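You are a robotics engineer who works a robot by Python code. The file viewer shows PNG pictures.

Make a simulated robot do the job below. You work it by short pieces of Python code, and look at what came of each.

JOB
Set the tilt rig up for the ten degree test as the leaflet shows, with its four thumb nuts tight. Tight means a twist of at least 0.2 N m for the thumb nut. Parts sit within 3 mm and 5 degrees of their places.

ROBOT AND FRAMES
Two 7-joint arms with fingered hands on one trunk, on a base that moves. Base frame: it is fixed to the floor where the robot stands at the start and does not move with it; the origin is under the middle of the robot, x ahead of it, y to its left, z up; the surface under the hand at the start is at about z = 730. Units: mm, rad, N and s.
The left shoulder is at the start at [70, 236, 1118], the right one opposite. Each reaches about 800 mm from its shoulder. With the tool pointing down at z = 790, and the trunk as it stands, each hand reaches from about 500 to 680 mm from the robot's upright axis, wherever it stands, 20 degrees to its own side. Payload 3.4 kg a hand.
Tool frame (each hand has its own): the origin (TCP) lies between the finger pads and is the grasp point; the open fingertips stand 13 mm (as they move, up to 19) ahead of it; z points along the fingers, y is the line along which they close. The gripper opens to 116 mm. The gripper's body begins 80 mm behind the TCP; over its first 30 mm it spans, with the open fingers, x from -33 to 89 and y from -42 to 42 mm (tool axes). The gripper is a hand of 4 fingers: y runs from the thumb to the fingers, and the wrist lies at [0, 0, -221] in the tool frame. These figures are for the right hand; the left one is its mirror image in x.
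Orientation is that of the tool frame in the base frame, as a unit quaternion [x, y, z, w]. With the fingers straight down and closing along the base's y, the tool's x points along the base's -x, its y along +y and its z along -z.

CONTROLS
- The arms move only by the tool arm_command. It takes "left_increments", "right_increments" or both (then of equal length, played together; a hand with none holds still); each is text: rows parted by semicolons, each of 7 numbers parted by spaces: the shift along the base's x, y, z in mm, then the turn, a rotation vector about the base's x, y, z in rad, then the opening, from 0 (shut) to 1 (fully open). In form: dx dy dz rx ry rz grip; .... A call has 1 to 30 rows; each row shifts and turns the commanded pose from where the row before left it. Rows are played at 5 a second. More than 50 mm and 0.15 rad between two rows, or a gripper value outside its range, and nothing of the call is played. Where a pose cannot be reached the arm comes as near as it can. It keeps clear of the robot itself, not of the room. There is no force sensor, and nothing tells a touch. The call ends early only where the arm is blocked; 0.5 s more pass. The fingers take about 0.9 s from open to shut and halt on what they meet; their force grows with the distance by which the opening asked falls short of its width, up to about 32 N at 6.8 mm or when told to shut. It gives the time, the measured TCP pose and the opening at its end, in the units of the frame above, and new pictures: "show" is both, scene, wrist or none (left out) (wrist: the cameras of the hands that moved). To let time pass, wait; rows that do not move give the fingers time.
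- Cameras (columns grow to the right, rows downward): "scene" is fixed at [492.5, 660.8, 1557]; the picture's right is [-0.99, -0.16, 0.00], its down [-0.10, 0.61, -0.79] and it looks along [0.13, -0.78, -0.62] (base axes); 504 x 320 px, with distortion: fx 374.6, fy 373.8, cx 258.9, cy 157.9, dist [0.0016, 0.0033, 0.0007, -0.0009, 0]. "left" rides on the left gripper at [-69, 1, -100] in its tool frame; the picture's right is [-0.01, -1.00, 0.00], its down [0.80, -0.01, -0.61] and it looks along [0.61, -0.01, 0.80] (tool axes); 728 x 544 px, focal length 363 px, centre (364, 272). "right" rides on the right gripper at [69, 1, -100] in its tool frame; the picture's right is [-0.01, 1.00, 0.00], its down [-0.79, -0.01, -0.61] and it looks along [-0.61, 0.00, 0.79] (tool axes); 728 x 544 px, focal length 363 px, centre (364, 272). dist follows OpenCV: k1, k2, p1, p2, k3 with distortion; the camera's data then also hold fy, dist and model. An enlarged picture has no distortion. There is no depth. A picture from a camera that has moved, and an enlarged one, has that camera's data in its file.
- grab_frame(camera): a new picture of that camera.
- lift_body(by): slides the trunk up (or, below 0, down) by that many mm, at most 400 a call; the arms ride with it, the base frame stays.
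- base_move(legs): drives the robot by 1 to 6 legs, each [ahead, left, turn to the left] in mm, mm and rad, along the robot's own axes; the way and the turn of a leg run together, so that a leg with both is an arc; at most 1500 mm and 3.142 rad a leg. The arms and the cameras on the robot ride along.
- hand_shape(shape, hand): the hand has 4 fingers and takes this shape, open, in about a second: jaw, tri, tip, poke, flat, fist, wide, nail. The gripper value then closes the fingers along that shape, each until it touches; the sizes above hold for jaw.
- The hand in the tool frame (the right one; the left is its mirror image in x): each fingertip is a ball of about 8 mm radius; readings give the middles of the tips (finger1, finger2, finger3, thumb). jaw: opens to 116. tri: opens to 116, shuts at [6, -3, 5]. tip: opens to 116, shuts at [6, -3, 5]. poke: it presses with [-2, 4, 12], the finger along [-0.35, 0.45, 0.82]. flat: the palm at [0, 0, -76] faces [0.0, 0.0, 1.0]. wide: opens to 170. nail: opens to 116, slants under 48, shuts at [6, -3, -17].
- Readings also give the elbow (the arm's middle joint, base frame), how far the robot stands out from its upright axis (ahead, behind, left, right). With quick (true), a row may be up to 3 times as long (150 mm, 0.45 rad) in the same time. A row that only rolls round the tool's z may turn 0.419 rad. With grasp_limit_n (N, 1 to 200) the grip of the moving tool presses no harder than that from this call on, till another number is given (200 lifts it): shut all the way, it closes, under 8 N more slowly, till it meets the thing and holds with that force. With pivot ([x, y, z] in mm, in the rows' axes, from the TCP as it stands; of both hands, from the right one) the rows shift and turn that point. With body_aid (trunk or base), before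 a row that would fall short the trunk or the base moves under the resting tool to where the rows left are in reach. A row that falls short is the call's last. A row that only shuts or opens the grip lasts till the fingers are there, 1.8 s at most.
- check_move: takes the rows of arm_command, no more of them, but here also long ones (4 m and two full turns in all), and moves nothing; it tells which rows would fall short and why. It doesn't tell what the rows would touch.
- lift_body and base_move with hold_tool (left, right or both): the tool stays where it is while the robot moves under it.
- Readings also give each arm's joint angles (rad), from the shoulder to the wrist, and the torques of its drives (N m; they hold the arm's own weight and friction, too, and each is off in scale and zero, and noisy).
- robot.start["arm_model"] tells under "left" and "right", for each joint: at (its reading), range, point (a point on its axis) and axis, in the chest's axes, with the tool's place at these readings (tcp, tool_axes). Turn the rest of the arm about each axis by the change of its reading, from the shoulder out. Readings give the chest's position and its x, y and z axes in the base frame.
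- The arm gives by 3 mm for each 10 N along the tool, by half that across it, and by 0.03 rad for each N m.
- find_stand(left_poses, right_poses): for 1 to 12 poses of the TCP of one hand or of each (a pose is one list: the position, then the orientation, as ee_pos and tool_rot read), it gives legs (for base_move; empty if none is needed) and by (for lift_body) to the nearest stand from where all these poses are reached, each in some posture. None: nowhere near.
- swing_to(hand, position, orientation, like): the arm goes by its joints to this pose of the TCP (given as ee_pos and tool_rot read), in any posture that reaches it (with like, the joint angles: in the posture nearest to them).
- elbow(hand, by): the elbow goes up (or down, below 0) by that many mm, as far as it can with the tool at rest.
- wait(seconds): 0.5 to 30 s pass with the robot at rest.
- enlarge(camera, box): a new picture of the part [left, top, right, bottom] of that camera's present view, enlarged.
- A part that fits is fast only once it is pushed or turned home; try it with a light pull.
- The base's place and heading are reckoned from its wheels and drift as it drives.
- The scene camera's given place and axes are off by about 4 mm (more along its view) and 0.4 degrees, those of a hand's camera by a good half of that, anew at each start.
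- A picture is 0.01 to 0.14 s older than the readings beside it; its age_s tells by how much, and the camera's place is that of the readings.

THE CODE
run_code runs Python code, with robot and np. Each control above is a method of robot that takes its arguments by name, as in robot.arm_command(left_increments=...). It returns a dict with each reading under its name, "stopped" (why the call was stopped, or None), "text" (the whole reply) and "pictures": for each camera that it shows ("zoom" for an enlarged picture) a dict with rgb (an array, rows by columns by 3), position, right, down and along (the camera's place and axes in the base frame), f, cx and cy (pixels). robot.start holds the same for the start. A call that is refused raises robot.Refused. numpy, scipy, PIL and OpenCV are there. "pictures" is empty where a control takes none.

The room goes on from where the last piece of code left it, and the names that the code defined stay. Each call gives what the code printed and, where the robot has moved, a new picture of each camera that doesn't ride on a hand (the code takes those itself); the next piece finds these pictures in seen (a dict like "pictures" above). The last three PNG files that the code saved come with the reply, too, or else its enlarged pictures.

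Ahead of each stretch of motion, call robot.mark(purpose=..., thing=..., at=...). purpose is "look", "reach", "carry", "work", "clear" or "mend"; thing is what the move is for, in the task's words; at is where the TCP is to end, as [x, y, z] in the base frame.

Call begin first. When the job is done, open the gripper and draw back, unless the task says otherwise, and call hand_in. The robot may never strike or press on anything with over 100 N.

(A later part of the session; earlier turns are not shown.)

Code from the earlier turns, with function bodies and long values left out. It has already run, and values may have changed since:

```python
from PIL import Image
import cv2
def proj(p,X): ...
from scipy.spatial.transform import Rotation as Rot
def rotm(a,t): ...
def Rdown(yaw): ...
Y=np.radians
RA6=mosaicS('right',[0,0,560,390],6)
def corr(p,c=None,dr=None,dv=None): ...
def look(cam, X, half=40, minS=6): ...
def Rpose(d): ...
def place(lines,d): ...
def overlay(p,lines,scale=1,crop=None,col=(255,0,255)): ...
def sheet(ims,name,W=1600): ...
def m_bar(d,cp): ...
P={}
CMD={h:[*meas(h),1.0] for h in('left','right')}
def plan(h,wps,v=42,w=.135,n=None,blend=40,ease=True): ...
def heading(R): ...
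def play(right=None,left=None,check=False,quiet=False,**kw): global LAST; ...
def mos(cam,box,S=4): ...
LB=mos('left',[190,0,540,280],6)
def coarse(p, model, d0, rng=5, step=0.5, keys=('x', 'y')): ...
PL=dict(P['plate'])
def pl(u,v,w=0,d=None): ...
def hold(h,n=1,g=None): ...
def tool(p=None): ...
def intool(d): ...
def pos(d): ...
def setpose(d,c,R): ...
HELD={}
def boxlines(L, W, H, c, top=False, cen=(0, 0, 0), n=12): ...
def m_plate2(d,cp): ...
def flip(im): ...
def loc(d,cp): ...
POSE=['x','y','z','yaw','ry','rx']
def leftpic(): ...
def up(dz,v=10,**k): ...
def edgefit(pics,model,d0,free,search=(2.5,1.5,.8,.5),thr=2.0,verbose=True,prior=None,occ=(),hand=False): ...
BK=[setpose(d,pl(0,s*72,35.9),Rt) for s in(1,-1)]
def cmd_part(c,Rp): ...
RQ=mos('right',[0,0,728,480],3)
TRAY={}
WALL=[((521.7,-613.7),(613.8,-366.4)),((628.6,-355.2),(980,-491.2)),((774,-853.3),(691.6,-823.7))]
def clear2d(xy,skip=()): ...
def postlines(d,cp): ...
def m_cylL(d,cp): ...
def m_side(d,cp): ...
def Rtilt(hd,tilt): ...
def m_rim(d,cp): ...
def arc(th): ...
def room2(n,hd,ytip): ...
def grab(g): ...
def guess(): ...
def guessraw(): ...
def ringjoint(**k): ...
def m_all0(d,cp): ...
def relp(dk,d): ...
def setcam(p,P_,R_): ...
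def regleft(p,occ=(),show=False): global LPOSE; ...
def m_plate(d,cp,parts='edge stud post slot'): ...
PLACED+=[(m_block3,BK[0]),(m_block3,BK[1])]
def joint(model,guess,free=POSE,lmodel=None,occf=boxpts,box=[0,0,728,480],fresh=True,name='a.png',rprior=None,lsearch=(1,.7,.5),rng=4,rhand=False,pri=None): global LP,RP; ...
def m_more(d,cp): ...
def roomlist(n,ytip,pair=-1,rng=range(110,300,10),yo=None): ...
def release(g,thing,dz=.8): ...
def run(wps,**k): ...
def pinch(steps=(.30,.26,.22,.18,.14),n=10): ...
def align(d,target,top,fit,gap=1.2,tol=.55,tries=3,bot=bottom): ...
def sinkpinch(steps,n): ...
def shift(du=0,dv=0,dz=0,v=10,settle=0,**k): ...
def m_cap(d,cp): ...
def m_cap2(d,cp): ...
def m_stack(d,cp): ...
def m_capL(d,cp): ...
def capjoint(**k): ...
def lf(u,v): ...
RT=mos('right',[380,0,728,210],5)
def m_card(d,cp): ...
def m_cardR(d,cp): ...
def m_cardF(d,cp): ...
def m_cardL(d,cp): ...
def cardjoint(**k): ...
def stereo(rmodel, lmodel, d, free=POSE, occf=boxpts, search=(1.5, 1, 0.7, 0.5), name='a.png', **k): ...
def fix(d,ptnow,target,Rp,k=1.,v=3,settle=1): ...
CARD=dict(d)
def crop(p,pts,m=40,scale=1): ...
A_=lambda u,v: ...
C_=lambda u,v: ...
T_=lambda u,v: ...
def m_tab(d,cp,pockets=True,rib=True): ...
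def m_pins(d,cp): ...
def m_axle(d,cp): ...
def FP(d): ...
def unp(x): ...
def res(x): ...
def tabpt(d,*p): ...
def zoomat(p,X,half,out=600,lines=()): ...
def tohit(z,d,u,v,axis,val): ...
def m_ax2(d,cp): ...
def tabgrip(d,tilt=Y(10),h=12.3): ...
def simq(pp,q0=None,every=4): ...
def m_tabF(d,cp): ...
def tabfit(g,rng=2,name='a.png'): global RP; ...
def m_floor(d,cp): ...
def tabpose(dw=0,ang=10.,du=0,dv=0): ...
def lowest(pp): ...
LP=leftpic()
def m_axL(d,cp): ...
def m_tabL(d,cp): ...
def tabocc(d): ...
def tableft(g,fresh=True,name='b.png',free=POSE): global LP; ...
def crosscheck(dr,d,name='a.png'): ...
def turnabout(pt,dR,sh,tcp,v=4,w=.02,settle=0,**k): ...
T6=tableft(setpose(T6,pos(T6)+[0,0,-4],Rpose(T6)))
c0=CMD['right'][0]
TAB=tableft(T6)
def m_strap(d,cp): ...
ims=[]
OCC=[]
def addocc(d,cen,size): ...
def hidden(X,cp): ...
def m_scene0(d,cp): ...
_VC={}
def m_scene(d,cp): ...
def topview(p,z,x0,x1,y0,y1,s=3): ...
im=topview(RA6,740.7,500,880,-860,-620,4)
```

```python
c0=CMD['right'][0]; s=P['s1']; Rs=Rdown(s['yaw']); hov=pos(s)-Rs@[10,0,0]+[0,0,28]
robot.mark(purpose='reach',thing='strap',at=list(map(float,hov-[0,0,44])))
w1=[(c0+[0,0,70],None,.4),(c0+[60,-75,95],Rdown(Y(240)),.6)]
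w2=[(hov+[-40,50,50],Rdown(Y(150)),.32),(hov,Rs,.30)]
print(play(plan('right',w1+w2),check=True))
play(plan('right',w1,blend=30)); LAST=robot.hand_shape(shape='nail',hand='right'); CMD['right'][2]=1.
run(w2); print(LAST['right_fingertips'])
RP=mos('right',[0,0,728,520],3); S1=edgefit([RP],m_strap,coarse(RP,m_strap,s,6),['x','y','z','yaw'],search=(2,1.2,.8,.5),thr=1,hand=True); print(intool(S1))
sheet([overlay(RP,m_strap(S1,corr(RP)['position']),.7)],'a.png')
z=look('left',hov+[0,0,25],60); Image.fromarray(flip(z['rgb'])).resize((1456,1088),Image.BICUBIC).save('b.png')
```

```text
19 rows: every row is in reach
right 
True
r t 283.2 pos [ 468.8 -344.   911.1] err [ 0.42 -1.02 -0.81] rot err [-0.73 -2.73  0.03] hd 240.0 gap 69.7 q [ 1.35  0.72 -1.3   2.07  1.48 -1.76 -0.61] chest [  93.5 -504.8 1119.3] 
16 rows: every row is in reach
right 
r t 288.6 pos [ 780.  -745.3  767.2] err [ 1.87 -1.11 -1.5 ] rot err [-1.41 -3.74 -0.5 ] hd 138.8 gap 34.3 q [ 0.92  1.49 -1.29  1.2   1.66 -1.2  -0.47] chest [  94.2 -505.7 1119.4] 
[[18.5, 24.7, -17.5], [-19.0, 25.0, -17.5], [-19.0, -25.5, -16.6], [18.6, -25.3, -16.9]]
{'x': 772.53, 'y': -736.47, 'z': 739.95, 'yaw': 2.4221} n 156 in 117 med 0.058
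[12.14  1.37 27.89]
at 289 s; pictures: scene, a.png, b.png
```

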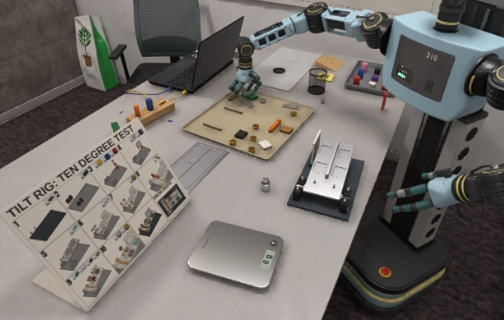

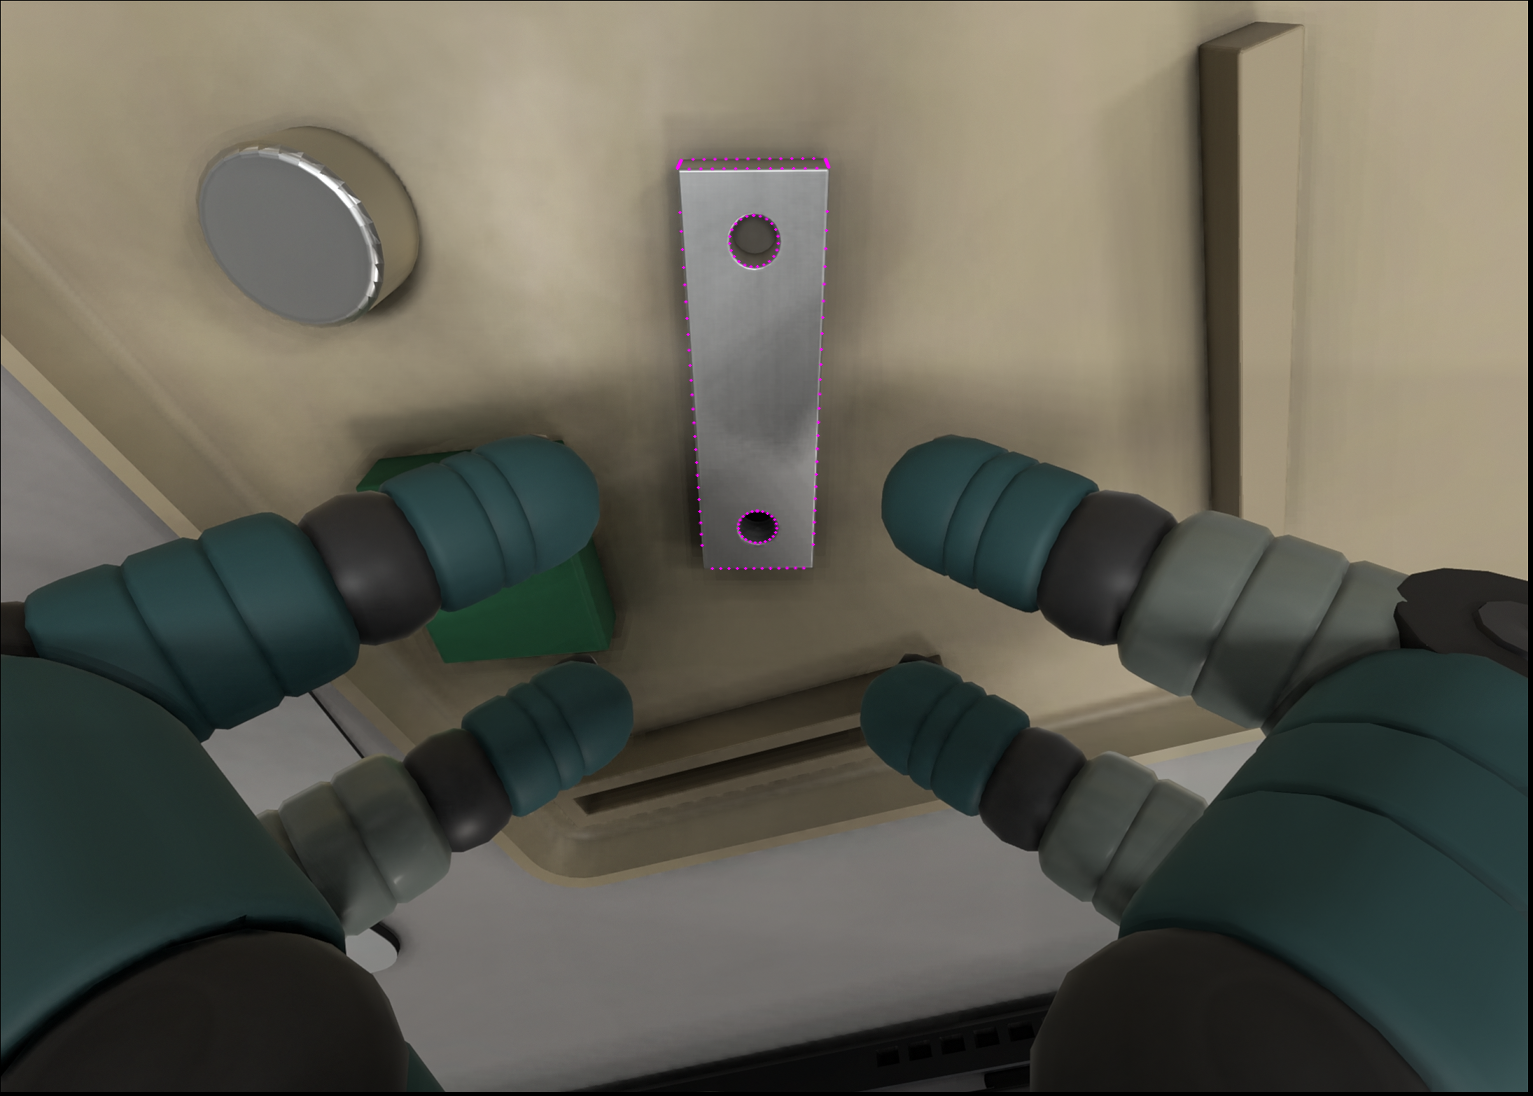

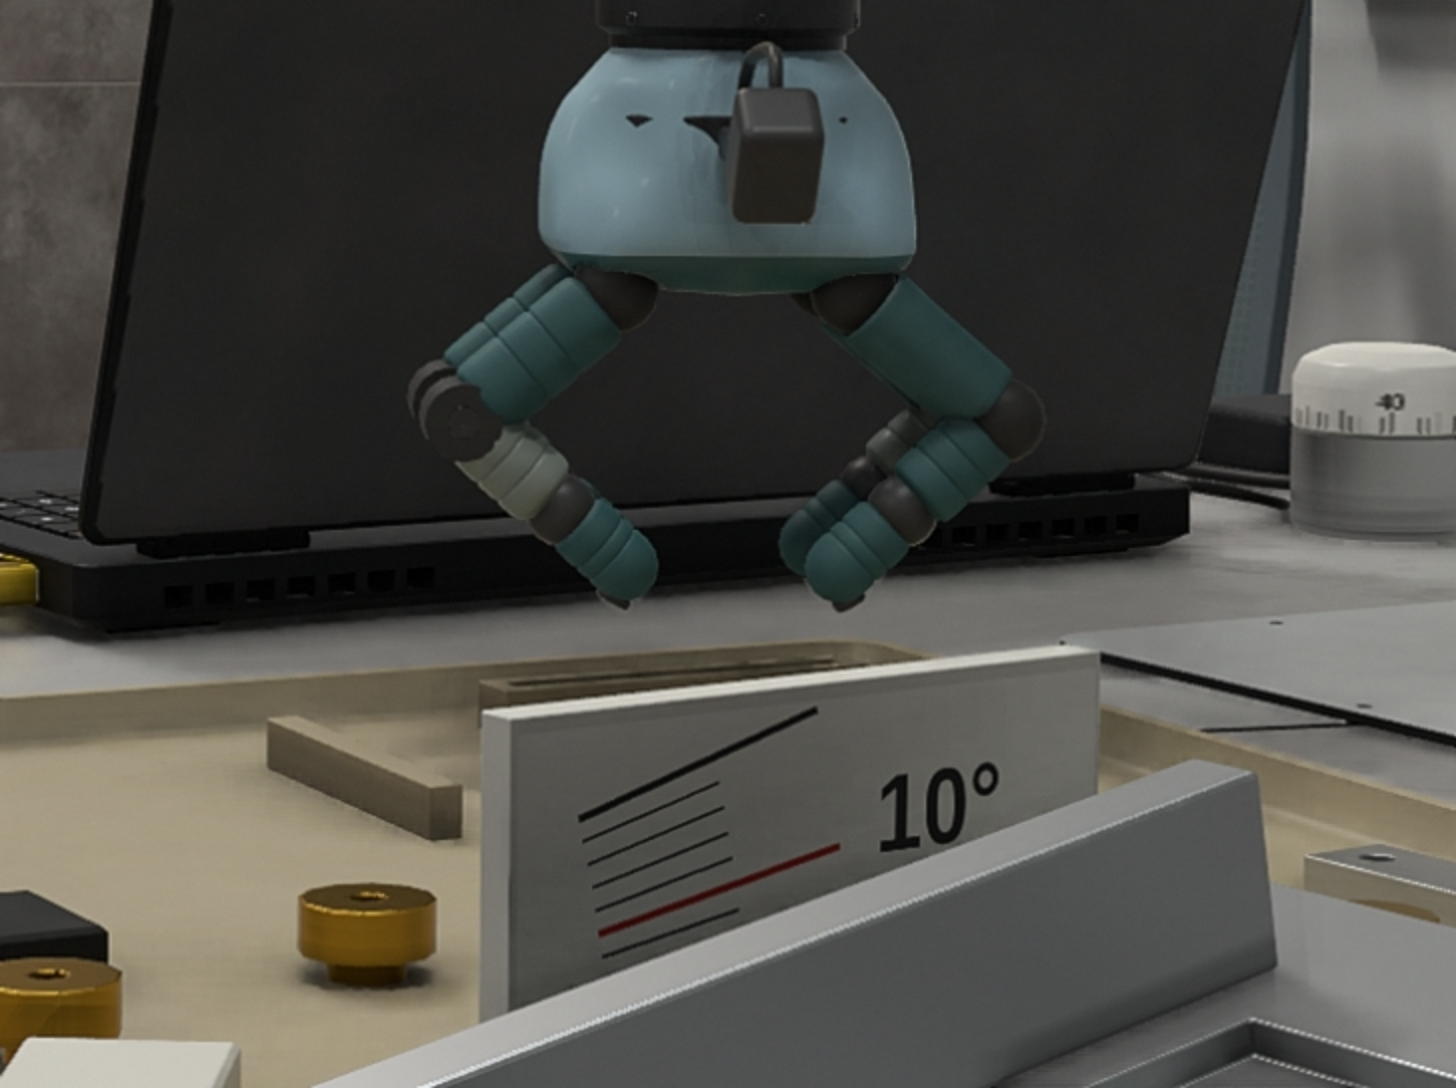

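```python
def m_strapT(d,cp):
    c=loc(d,cp); L=m_bar(d,cp)
    bl=boxlines(d['L'],d['W'],d['H'],c)
    return L+place(bl,d)
S1=edgefit([RP],m_bar,setpose(S1,pos(S1)+[0,0,0],Rpose(S1)),['x','y','z','yaw','hr'],search=(.7,.5),thr=1,hand=True); print(intool(S1))
e=intool(S1)-[-10,0,-14.0]; c0=CMD['right'][0]; R=CMD['right'][1]
play(plan('right',[(c0+R@[e[0],e[1],e[2]-18],None,.27),(c0+R@e,None,.27)],v=18,blend=8))
def strapfit(g,name='a.png',rng=3,free=('x','y','z','yaw')):
    global RP
    RP=mos('right',[100,0,628,480],3); d=edgefit([RP],m_bar,coarse(RP,m_bar,g,rng),list(free),search=(1.2,.8,.5),thr=1,hand=True); p_,R_=tool()
    print('in tool',intool(d),Rot.from_matrix(R_.T@Rpose(d)@rotm([1,0,0],np.pi)).as_rotvec()*1e3,LAST['right_fingertips']); sheet([overlay(RP,m_bar(d,corr(RP)['position']),.7)],name); return d
S1=strapfit(S1)
```

```text
{'x': 772.69, 'y': -736.6, 'z': 739.63, 'yaw': 2.4213, 'hr': 3.75} n 120 in 94 med 0.056
[11.93  1.38 28.22]
r t 290.1 pos [ 764.  -729.7  725.3] err [ 1.47 -1.   -1.18] rot err [ 1.17 -2.58  1.37] hd 138.9 gap 31.1 q [ 0.85  1.45 -1.33  1.24  1.66 -1.09 -0.41] chest [  94.3 -505.7 1119.4] 
{'x': 772.08, 'y': -736.24, 'z': 740.98, 'yaw': 2.4235} n 120 in 109 med 0.036
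in tool [-10.07   0.91 -13.88] [ 0.68  2.51 -0.51] [[19.1, 24.6, -16.7], [-18.9, 22.5, -18.3], [-19.6, -23.6, -16.4], [18.9, -23.3, -17.6]]
at 290 s; pictures: scene, a.png
```

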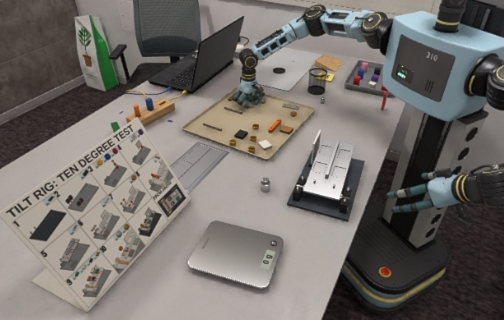

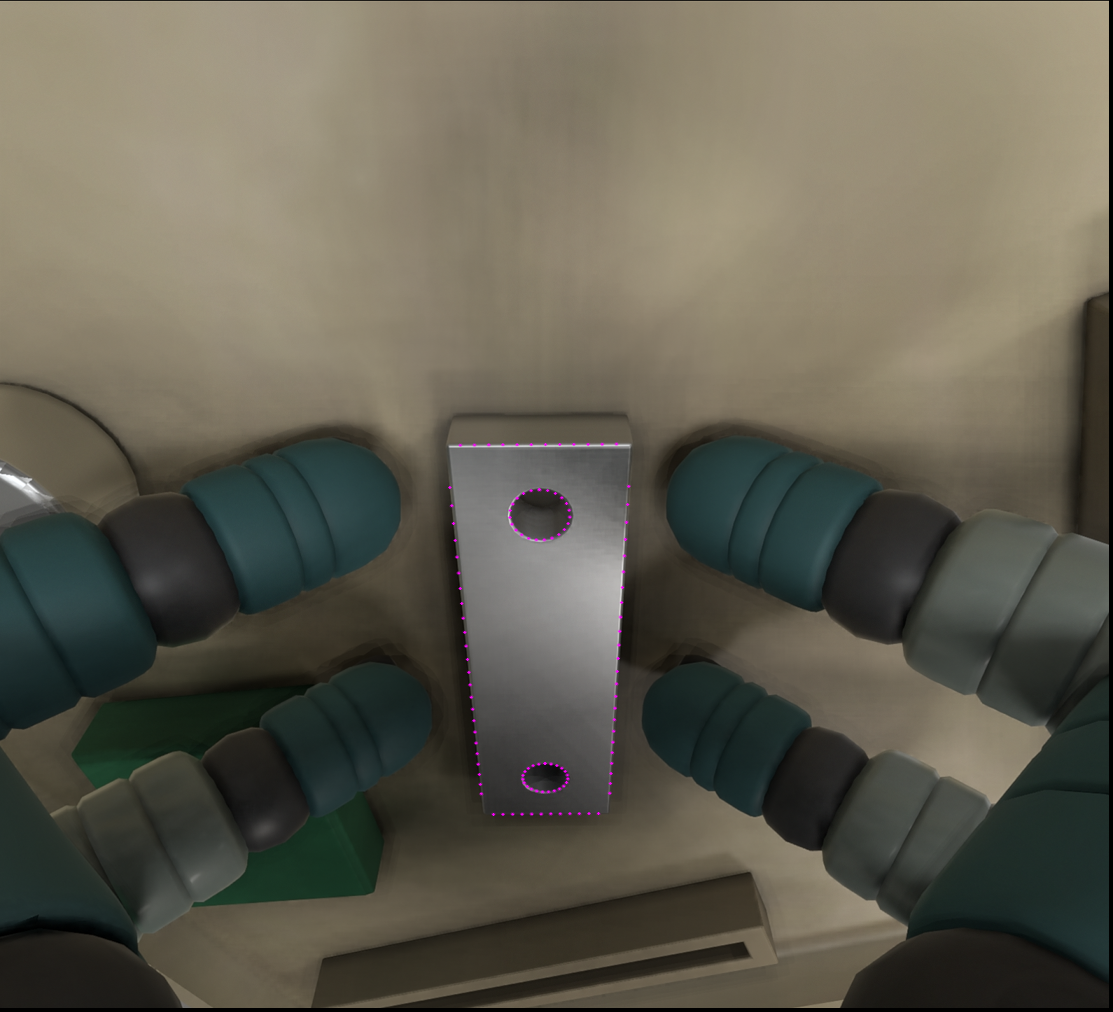

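```python
c0=CMD['right'][0]+CMD['right'][1]@[0,.7,0]; R=CMD['right'][1]
play([[c0-[0,0,dz],R,x] for x,dz in[(.27,1.8),(.26,3.2),(.22,4),(.18,4.5),(.14,4.8),(.10,4.8)]],grasp_limit_n=6)
S1=strapfit(S1,free=POSE)
```

```text
r t 292.1 pos [ 763.4 -729.2  722.3] err [ 0.41 -1.02  0.62] rot err [ 1.17 -2.58  1.37] hd 138.9 gap 22.8 q [ 0.84  1.44 -1.33  1.23  1.66 -1.08 -0.41] chest [  94.5 -506.6 1120.5] 
{'x': 772.05, 'y': -736.56, 'z': 740.48, 'yaw': 2.4342, 'ry': -0.003, 'rx': 0.0137} n 83 in 75 med 0.044
in tool [-10.42   0.02 -18.06] [ 15.55   5.73 -11.  ] [[19.1, 16.3, -20.3], [-18.3, 16.9, -19.5], [-18.9, -17.0, -19.1], [18.3, -17.7, -18.7]]
at 292 s; pictures: scene, a.png
```

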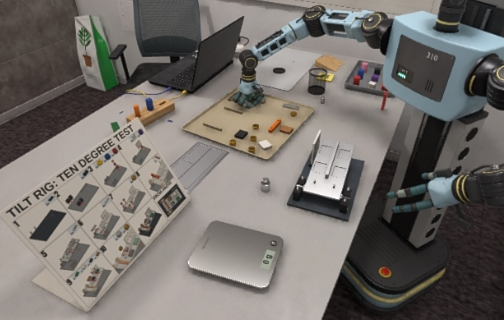

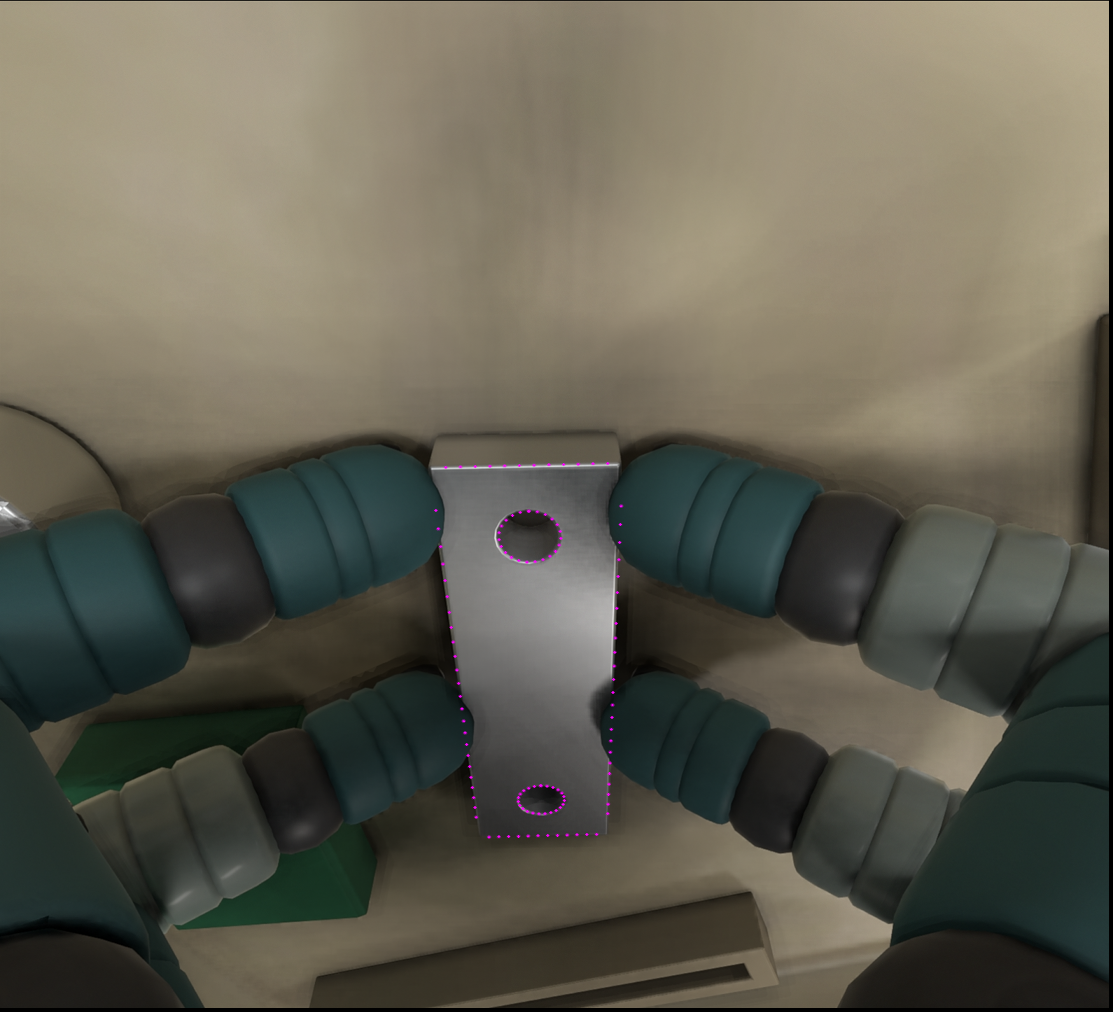

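```python
grab(S1); robot.mark(purpose='carry',thing='strap',at=list(map(float,pl(10,-72,28))))
up(11,v=5); S1=strapfit(guessraw(),free=POSE,rng=4)
```

```text
r t 293.5 pos [ 763.6 -731.   731.3] err [ 0.61 -2.82 -1.38] rot err [-1.41 -3.74 -2.37] hd 138.7 gap 16.0 q [ 0.85  1.46 -1.32  1.25  1.65 -1.1  -0.4 ] chest [  94.  -506.3 1119.8] 
{'x': 773.6, 'y': -738.9, 'z': 739.88, 'yaw': 2.4396, 'ry': 0.1728, 'rx': -0.0081} n 45 in 35 med 0.046
in tool [-12.57   0.1   -7.45] [  -9.44 -169.91  -18.06] [[19.5, 15.4, -19.1], [-19.1, 14.0, -19.6], [-19.1, -13.6, -17.8], [19.7, -16.0, -17.3]]
at 293 s; pictures: scene, a.png
```

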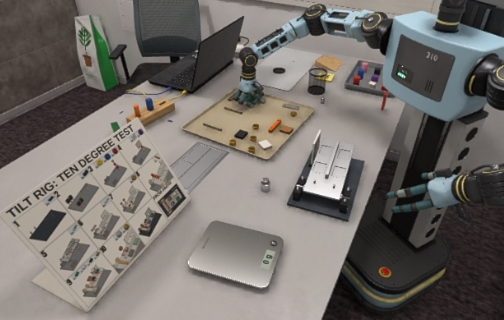

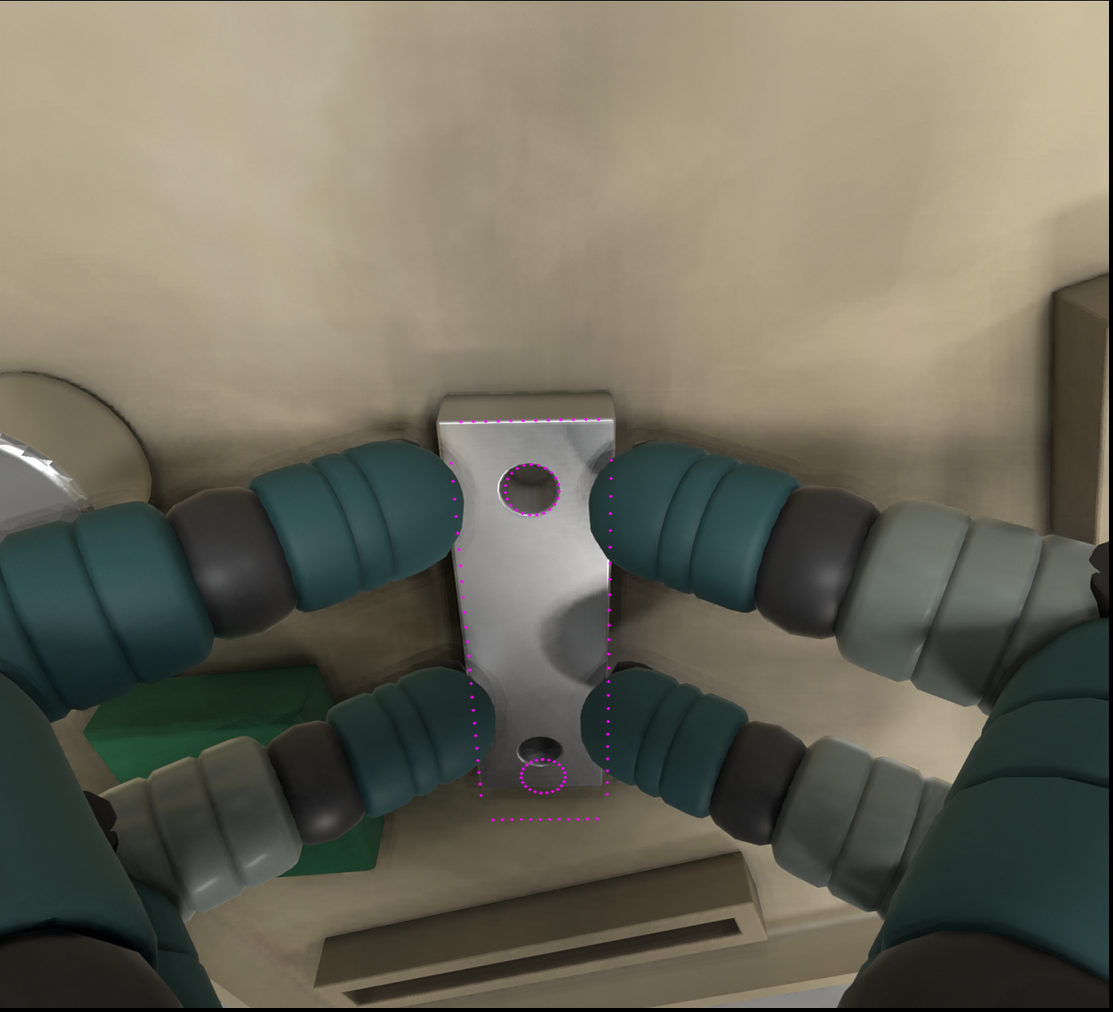

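```python
S1=edgefit([RP],m_bar,coarse(RP,m_bar,dict(S1,z=740.5,rx=0,ry=0,x=772.6,y=-737.5),4),['x','y','z','yaw'],search=(1.2,.8,.5),thr=1,hand=True); print(intool(S1))
im=flip(z['rgb']); a=cv2.resize(im[235:320,255:355],None,fx=9,fy=9,interpolation=cv2.INTER_CUBIC); b=cv2.resize(im[235:320,375:475],None,fx=9,fy=9,interpolation=cv2.INTER_CUBIC)
g_=lambda x:(255*(x/255.)**.6).astype('uint8')
im2=flip(LP['rgb']).astype('uint8'); c=cv2.resize(im2[300:480,860:1160],None,fx=5,fy=5,interpolation=cv2.INTER_CUBIC)
sheet([g_(a),g_(b),g_(c)],'a.png',1900); print(z['f']/np.linalg.norm(hov-z['position'])*9,'px/mm')
```

```text
{'x': 771.08, 'y': -737.21, 'z': 740.97, 'yaw': 2.4343} n 73 in 66 med 0.052
[-9.56 -0.29 -8.55]
19.484479083181736 px/mm
at 293 s; pictures: a.png
```

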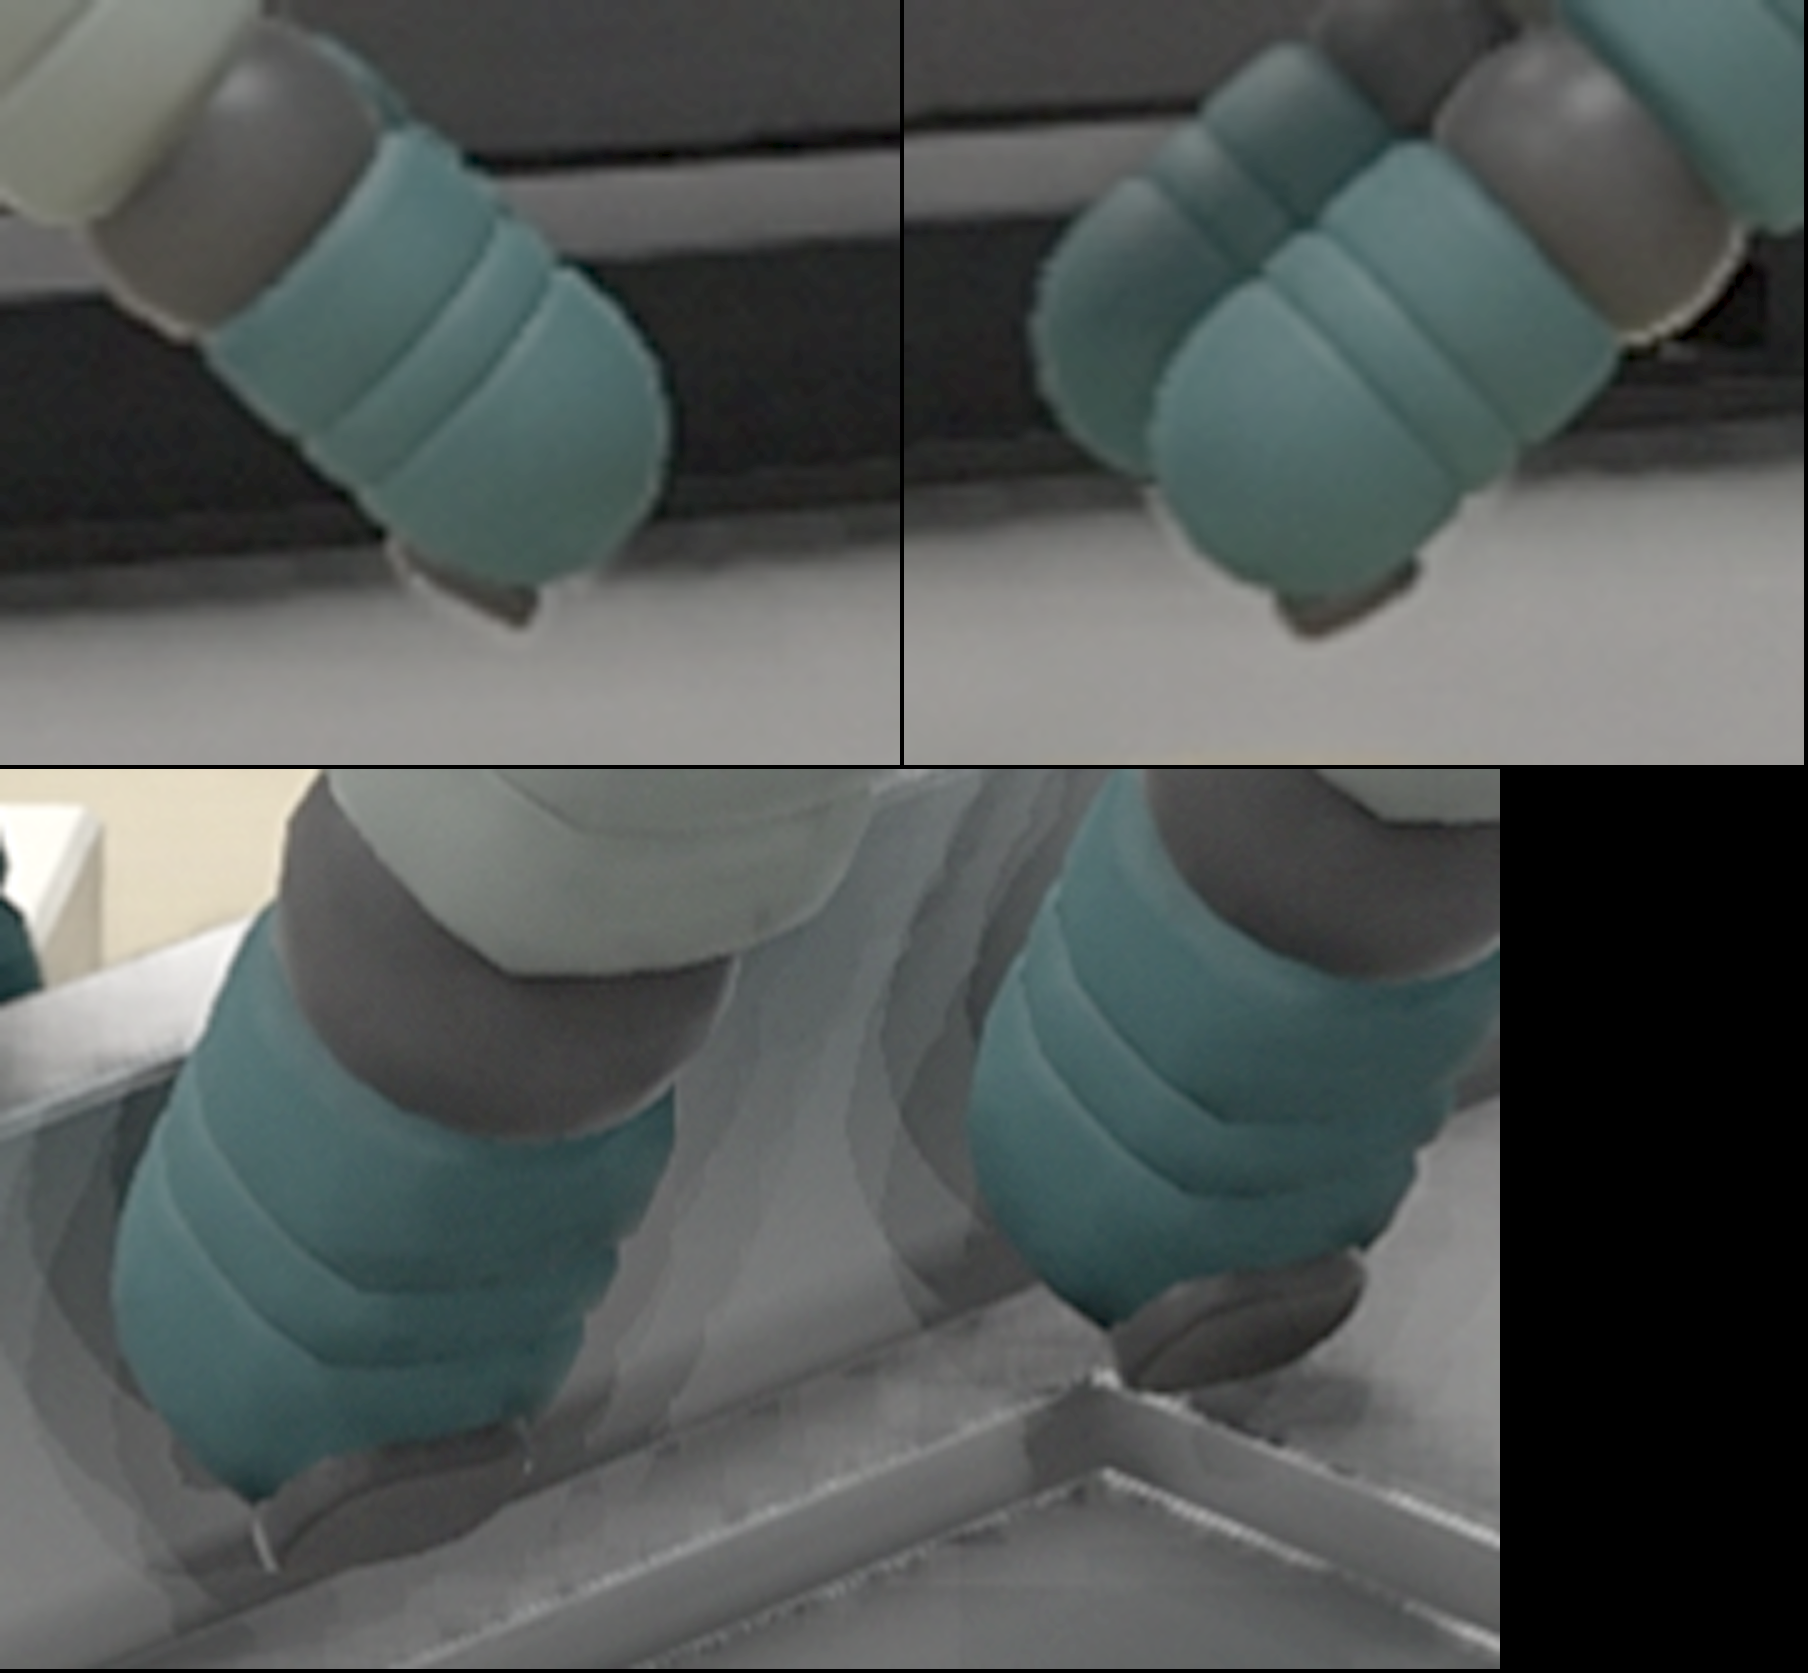

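```python
robot.mark(purpose='mend',thing='strap',at=list(map(float,CMD['right'][0]-[0,0,10])))
c0=CMD['right'][0]; R=CMD['right'][1]
play([[c0,R,.27],[c0-[0,0,3],R,.27],[c0-[0,0,7],R,.27],[c0-[0,0,9.8],R,.27],[c0-[0,0,10.3],R,.27]],quiet=True)
play(hold('right',1,0.),grasp_limit_n=5)
S1=strapfit(S1,free=POSE,name='b.png'); grab(S1)
robot.mark(purpose='carry',thing='strap',at=list(map(float,pl(10,-72,28))))
c0=CMD['right'][0]; play([[c0+[0,0,8],R,0.],[c0+[0,0,16],R,0.]])
RP=mos('right',[100,0,628,480],3); print(LAST['right_fingertips']); sheet([overlay(RP,m_bar(guessraw(),corr(RP)['position']),.7)],'a.png')
```

```text
r t 296.6 pos [ 763.4 -729.5  723.7] err [ 0.41 -1.32  1.32] rot err [-0.24 -6.32 -2.37] hd 138.7 gap 16.6 q [ 0.84  1.45 -1.32  1.23  1.65 -1.09 -0.41] chest [  93.9 -505.4 1119.9] 
{'x': 771.58, 'y': -736.3, 'z': 740.13, 'yaw': 2.4038, 'ry': -0.0035, 'rx': 0.0024} n 84 in 80 med 0.060
in tool [-10.08   0.18 -15.88] [ 5.    9.21 18.48] [[18.7, 17.1, -16.2], [-18.8, 17.8, -16.8], [-19.7, -17.6, -17.2], [19.6, -16.3, -16.8]]
r t 297.5 pos [ 764.6 -727.7  737.7] err [ 1.61  0.48 -0.68] rot err [-2.11 -5.61 -2.37] hd 138.7 gap 19.6 q [ 0.85  1.47 -1.31  1.26  1.64 -1.11 -0.4 ] chest [  93.8 -506.  1120.8] 
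[[18.5, 16.5, -18.4], [-19.5, 17.0, -18.1], [-18.8, -17.0, -17.5], [19.3, -17.0, -18.2]]
at 298 s; pictures: scene, b.png, a.png
```

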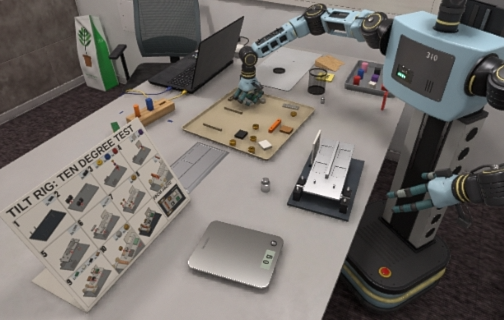

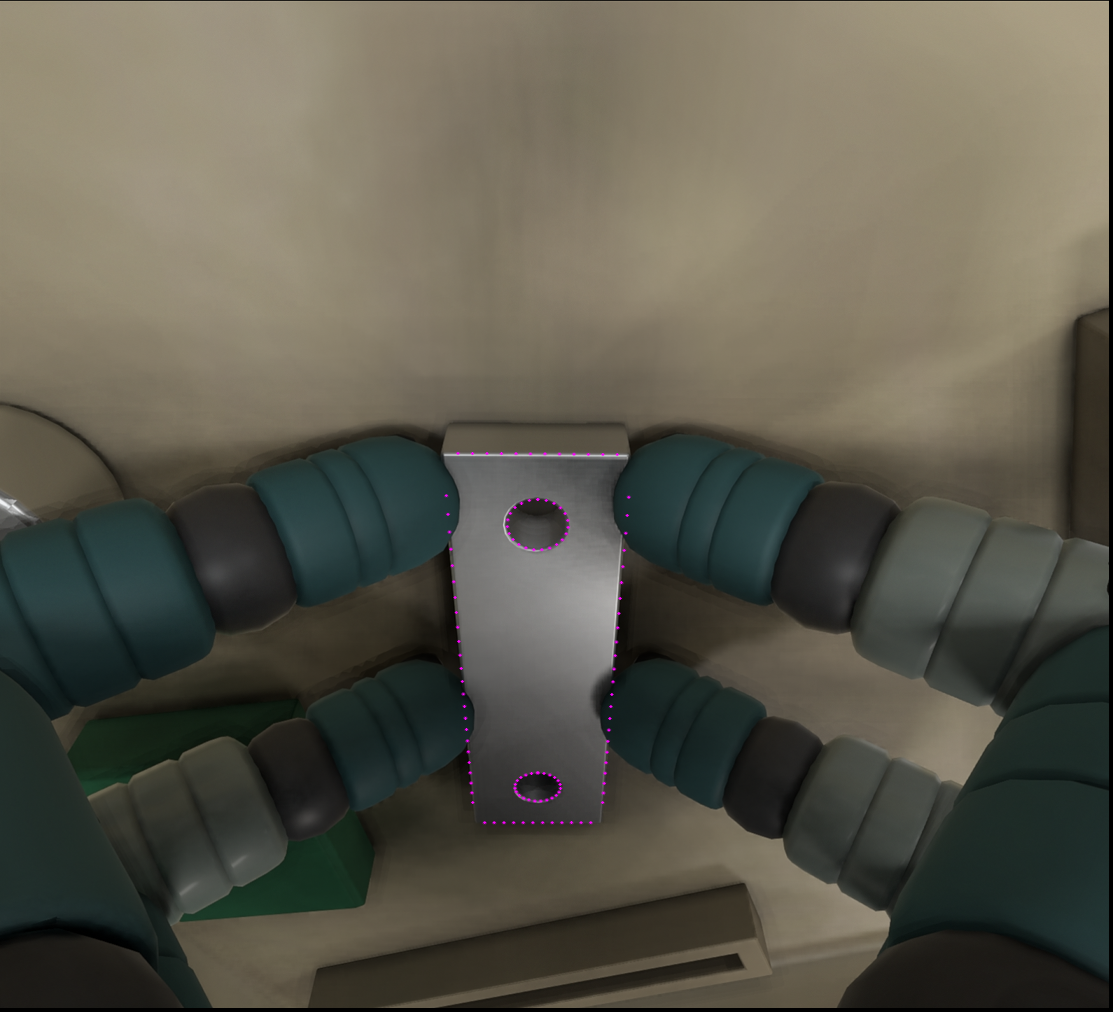

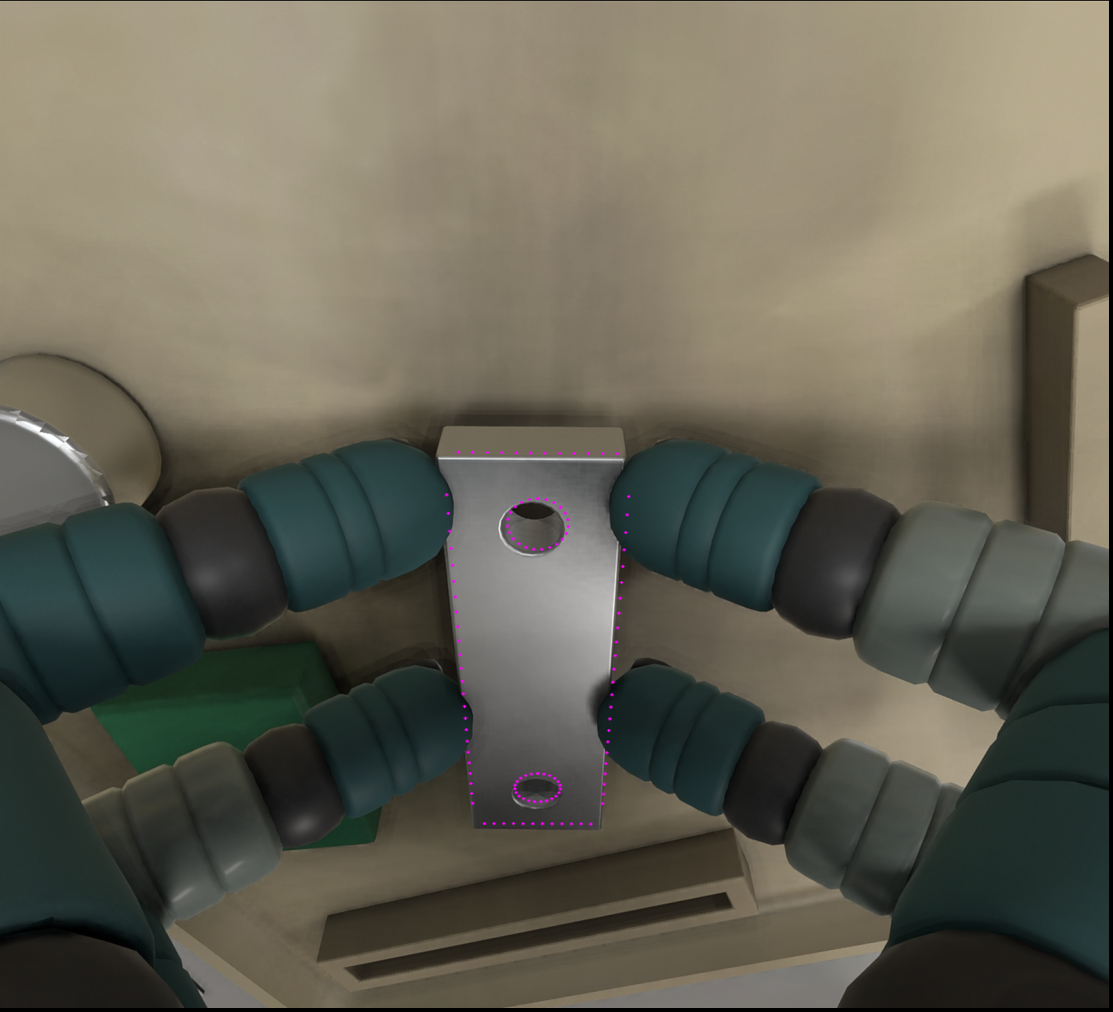

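```python
S1=edgefit([RP],m_bar,coarse(RP,m_bar,guessraw(),2),POSE,search=(1,.7,.5),thr=1,hand=True); grab(S1); print(HELD['t'],Rot.from_matrix(HELD['R']@rotm([1,0,0],np.pi)).as_rotvec()); TRAY.pop('s1')
Rs=Rpose(PL)@rotm([0,0,1],np.pi); c1,R1=cmd_part(pl(0,72,52.4+8+5),Rs); c1=c1+Rpose(PL)@[-1.5,1,0]+[0,0,.5]; print(c1,heading(R1),R1[:,2])
robot.mark(purpose='carry',thing='strap',at=list(map(float,c1-[0,0,14])))
c0=CMD['right'][0]
run([(c0+[-10,20,60],),(np.array([610,-350,822.]),Rdown(Y(100))),(c1+[0,0,25],R1),(c1,R1)],v=38)
RP=mos('right',[100,0,628,480],3); LP=leftpic(); print(LAST['right_fingertips'])
sheet([overlay(RP,m_bar(guessraw(),corr(RP)['position']),.7)],'a.png'); Image.fromarray(flip(LP['rgb']).astype('uint8')[:1000,:1300]).save('b.png')
```

```text
{'x': 772.18, 'y': -737.2, 'z': 753.03, 'yaw': 2.4068, 'ry': 0.0054, 'rx': -0.0037} n 83 in 62 med 0.051
[-10.92  -0.22 -16.21] [-0.   -0.01  0.02]
[ 498.71 -187.93  792.09] 79.42119965878071 [-0.    0.01 -1.  ]
19 rows: every row is in reach
right 
r t 302.6 pos [ 499.5 -188.1  790.2] err [ 0.79 -0.17 -1.89] rot err [-3.19 -2.79  3.3 ] hd 79.6 gap 0.0 q [ 1.17  0.16 -1.32  1.2   1.13 -1.58  1.86] chest [  94.1 -504.5 1120. ] 
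[[19.2, 5.9, -17.2], [-17.9, 4.4, -17.0], [-18.9, -6.0, -17.9], [18.7, -5.7, -17.0]]
at 303 s; pictures: scene, a.png, b.png
```

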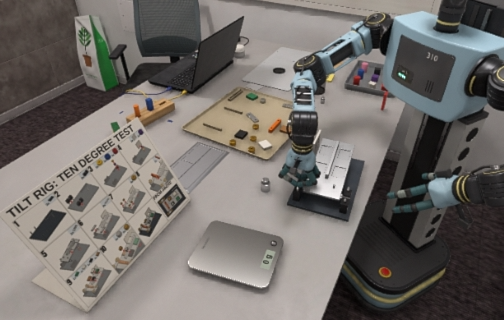

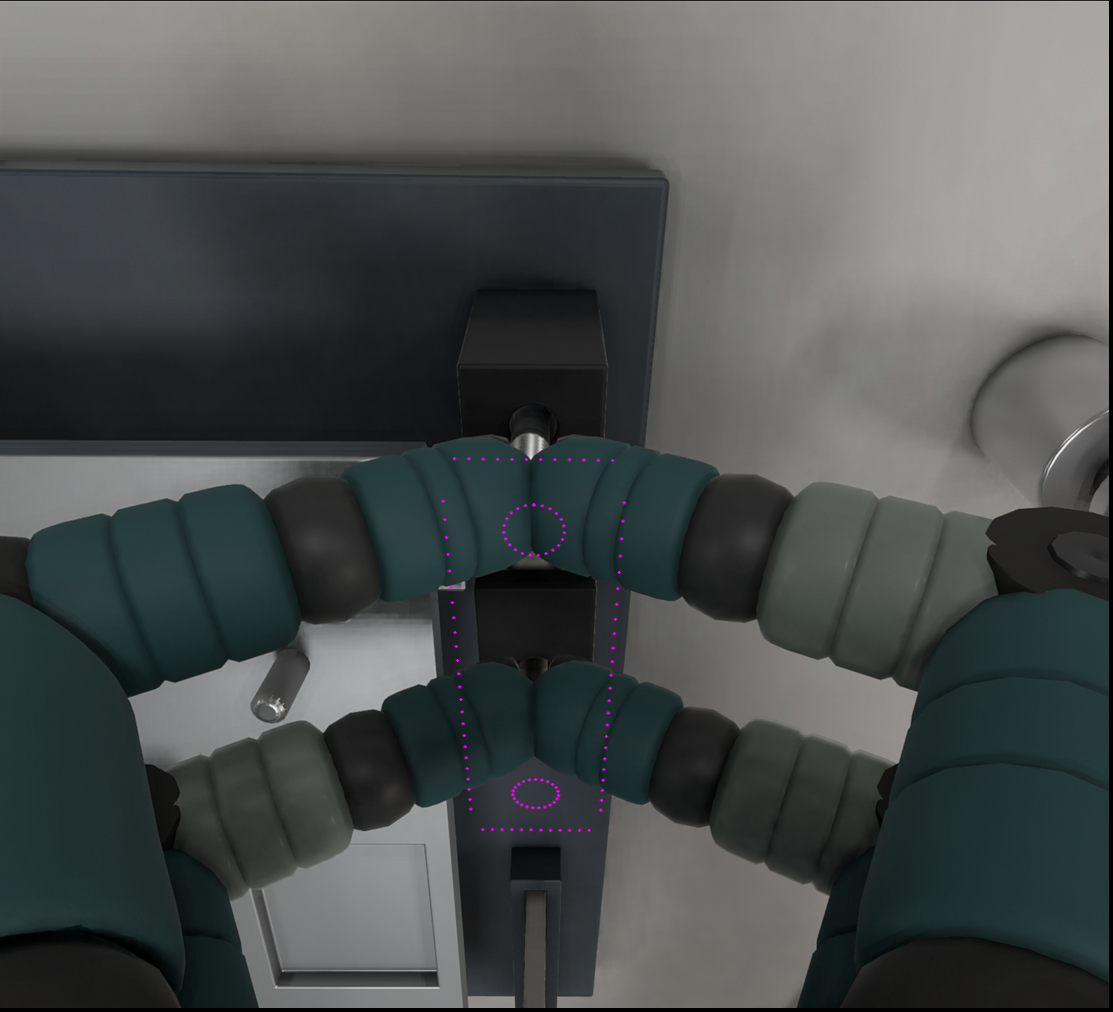

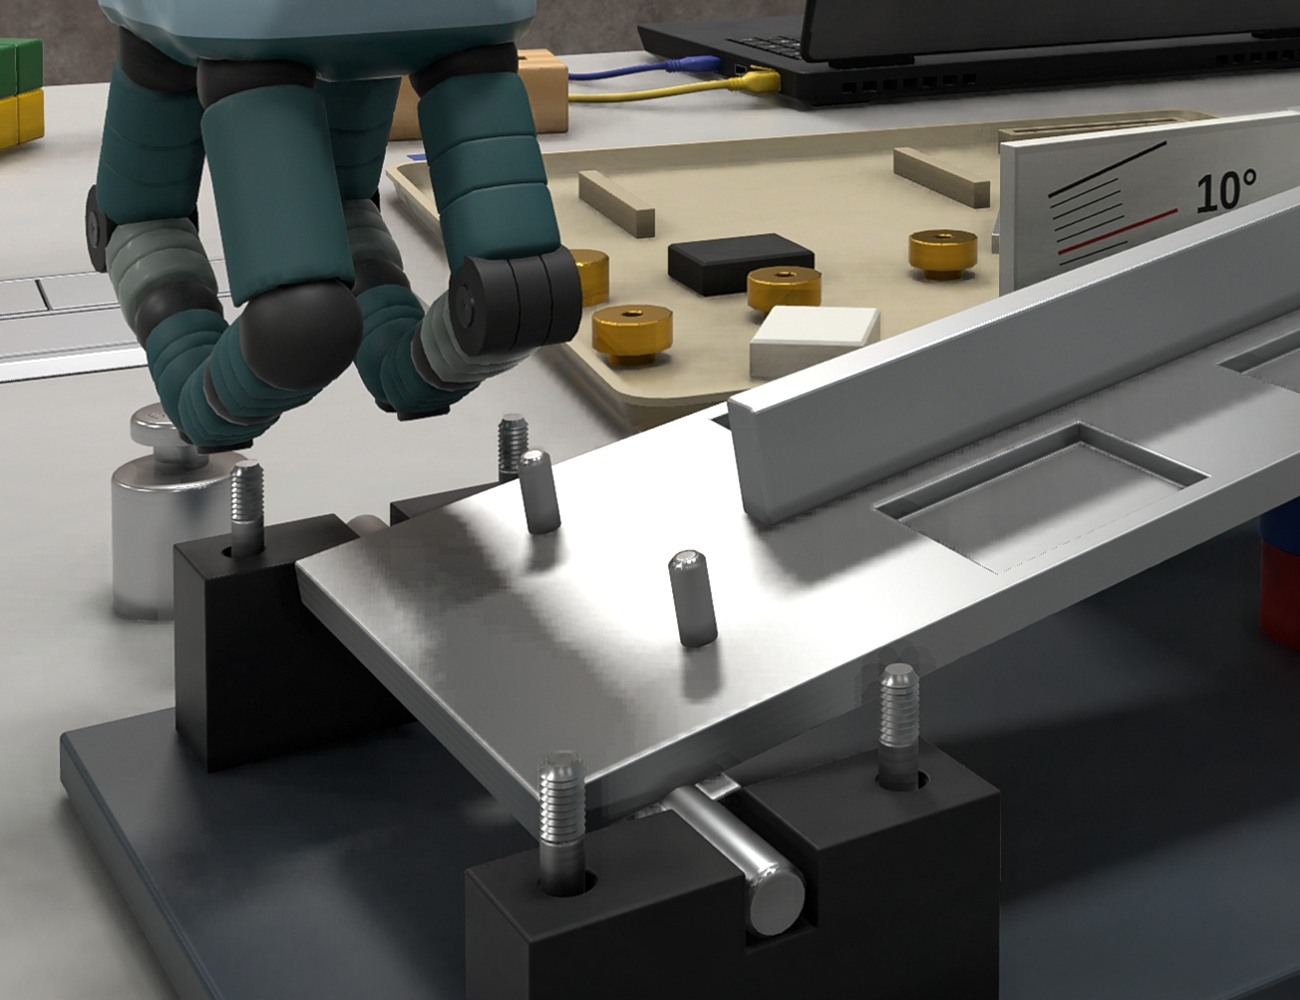

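```python
SZ=mos('scene',[175,75,315,170],6); Image.fromarray(np.asarray(SZ['rgb']).astype('uint8')).resize((1680,1140),Image.BICUBIC).save('a.png')
```

```text
at 303 s; pictures: a.png
```

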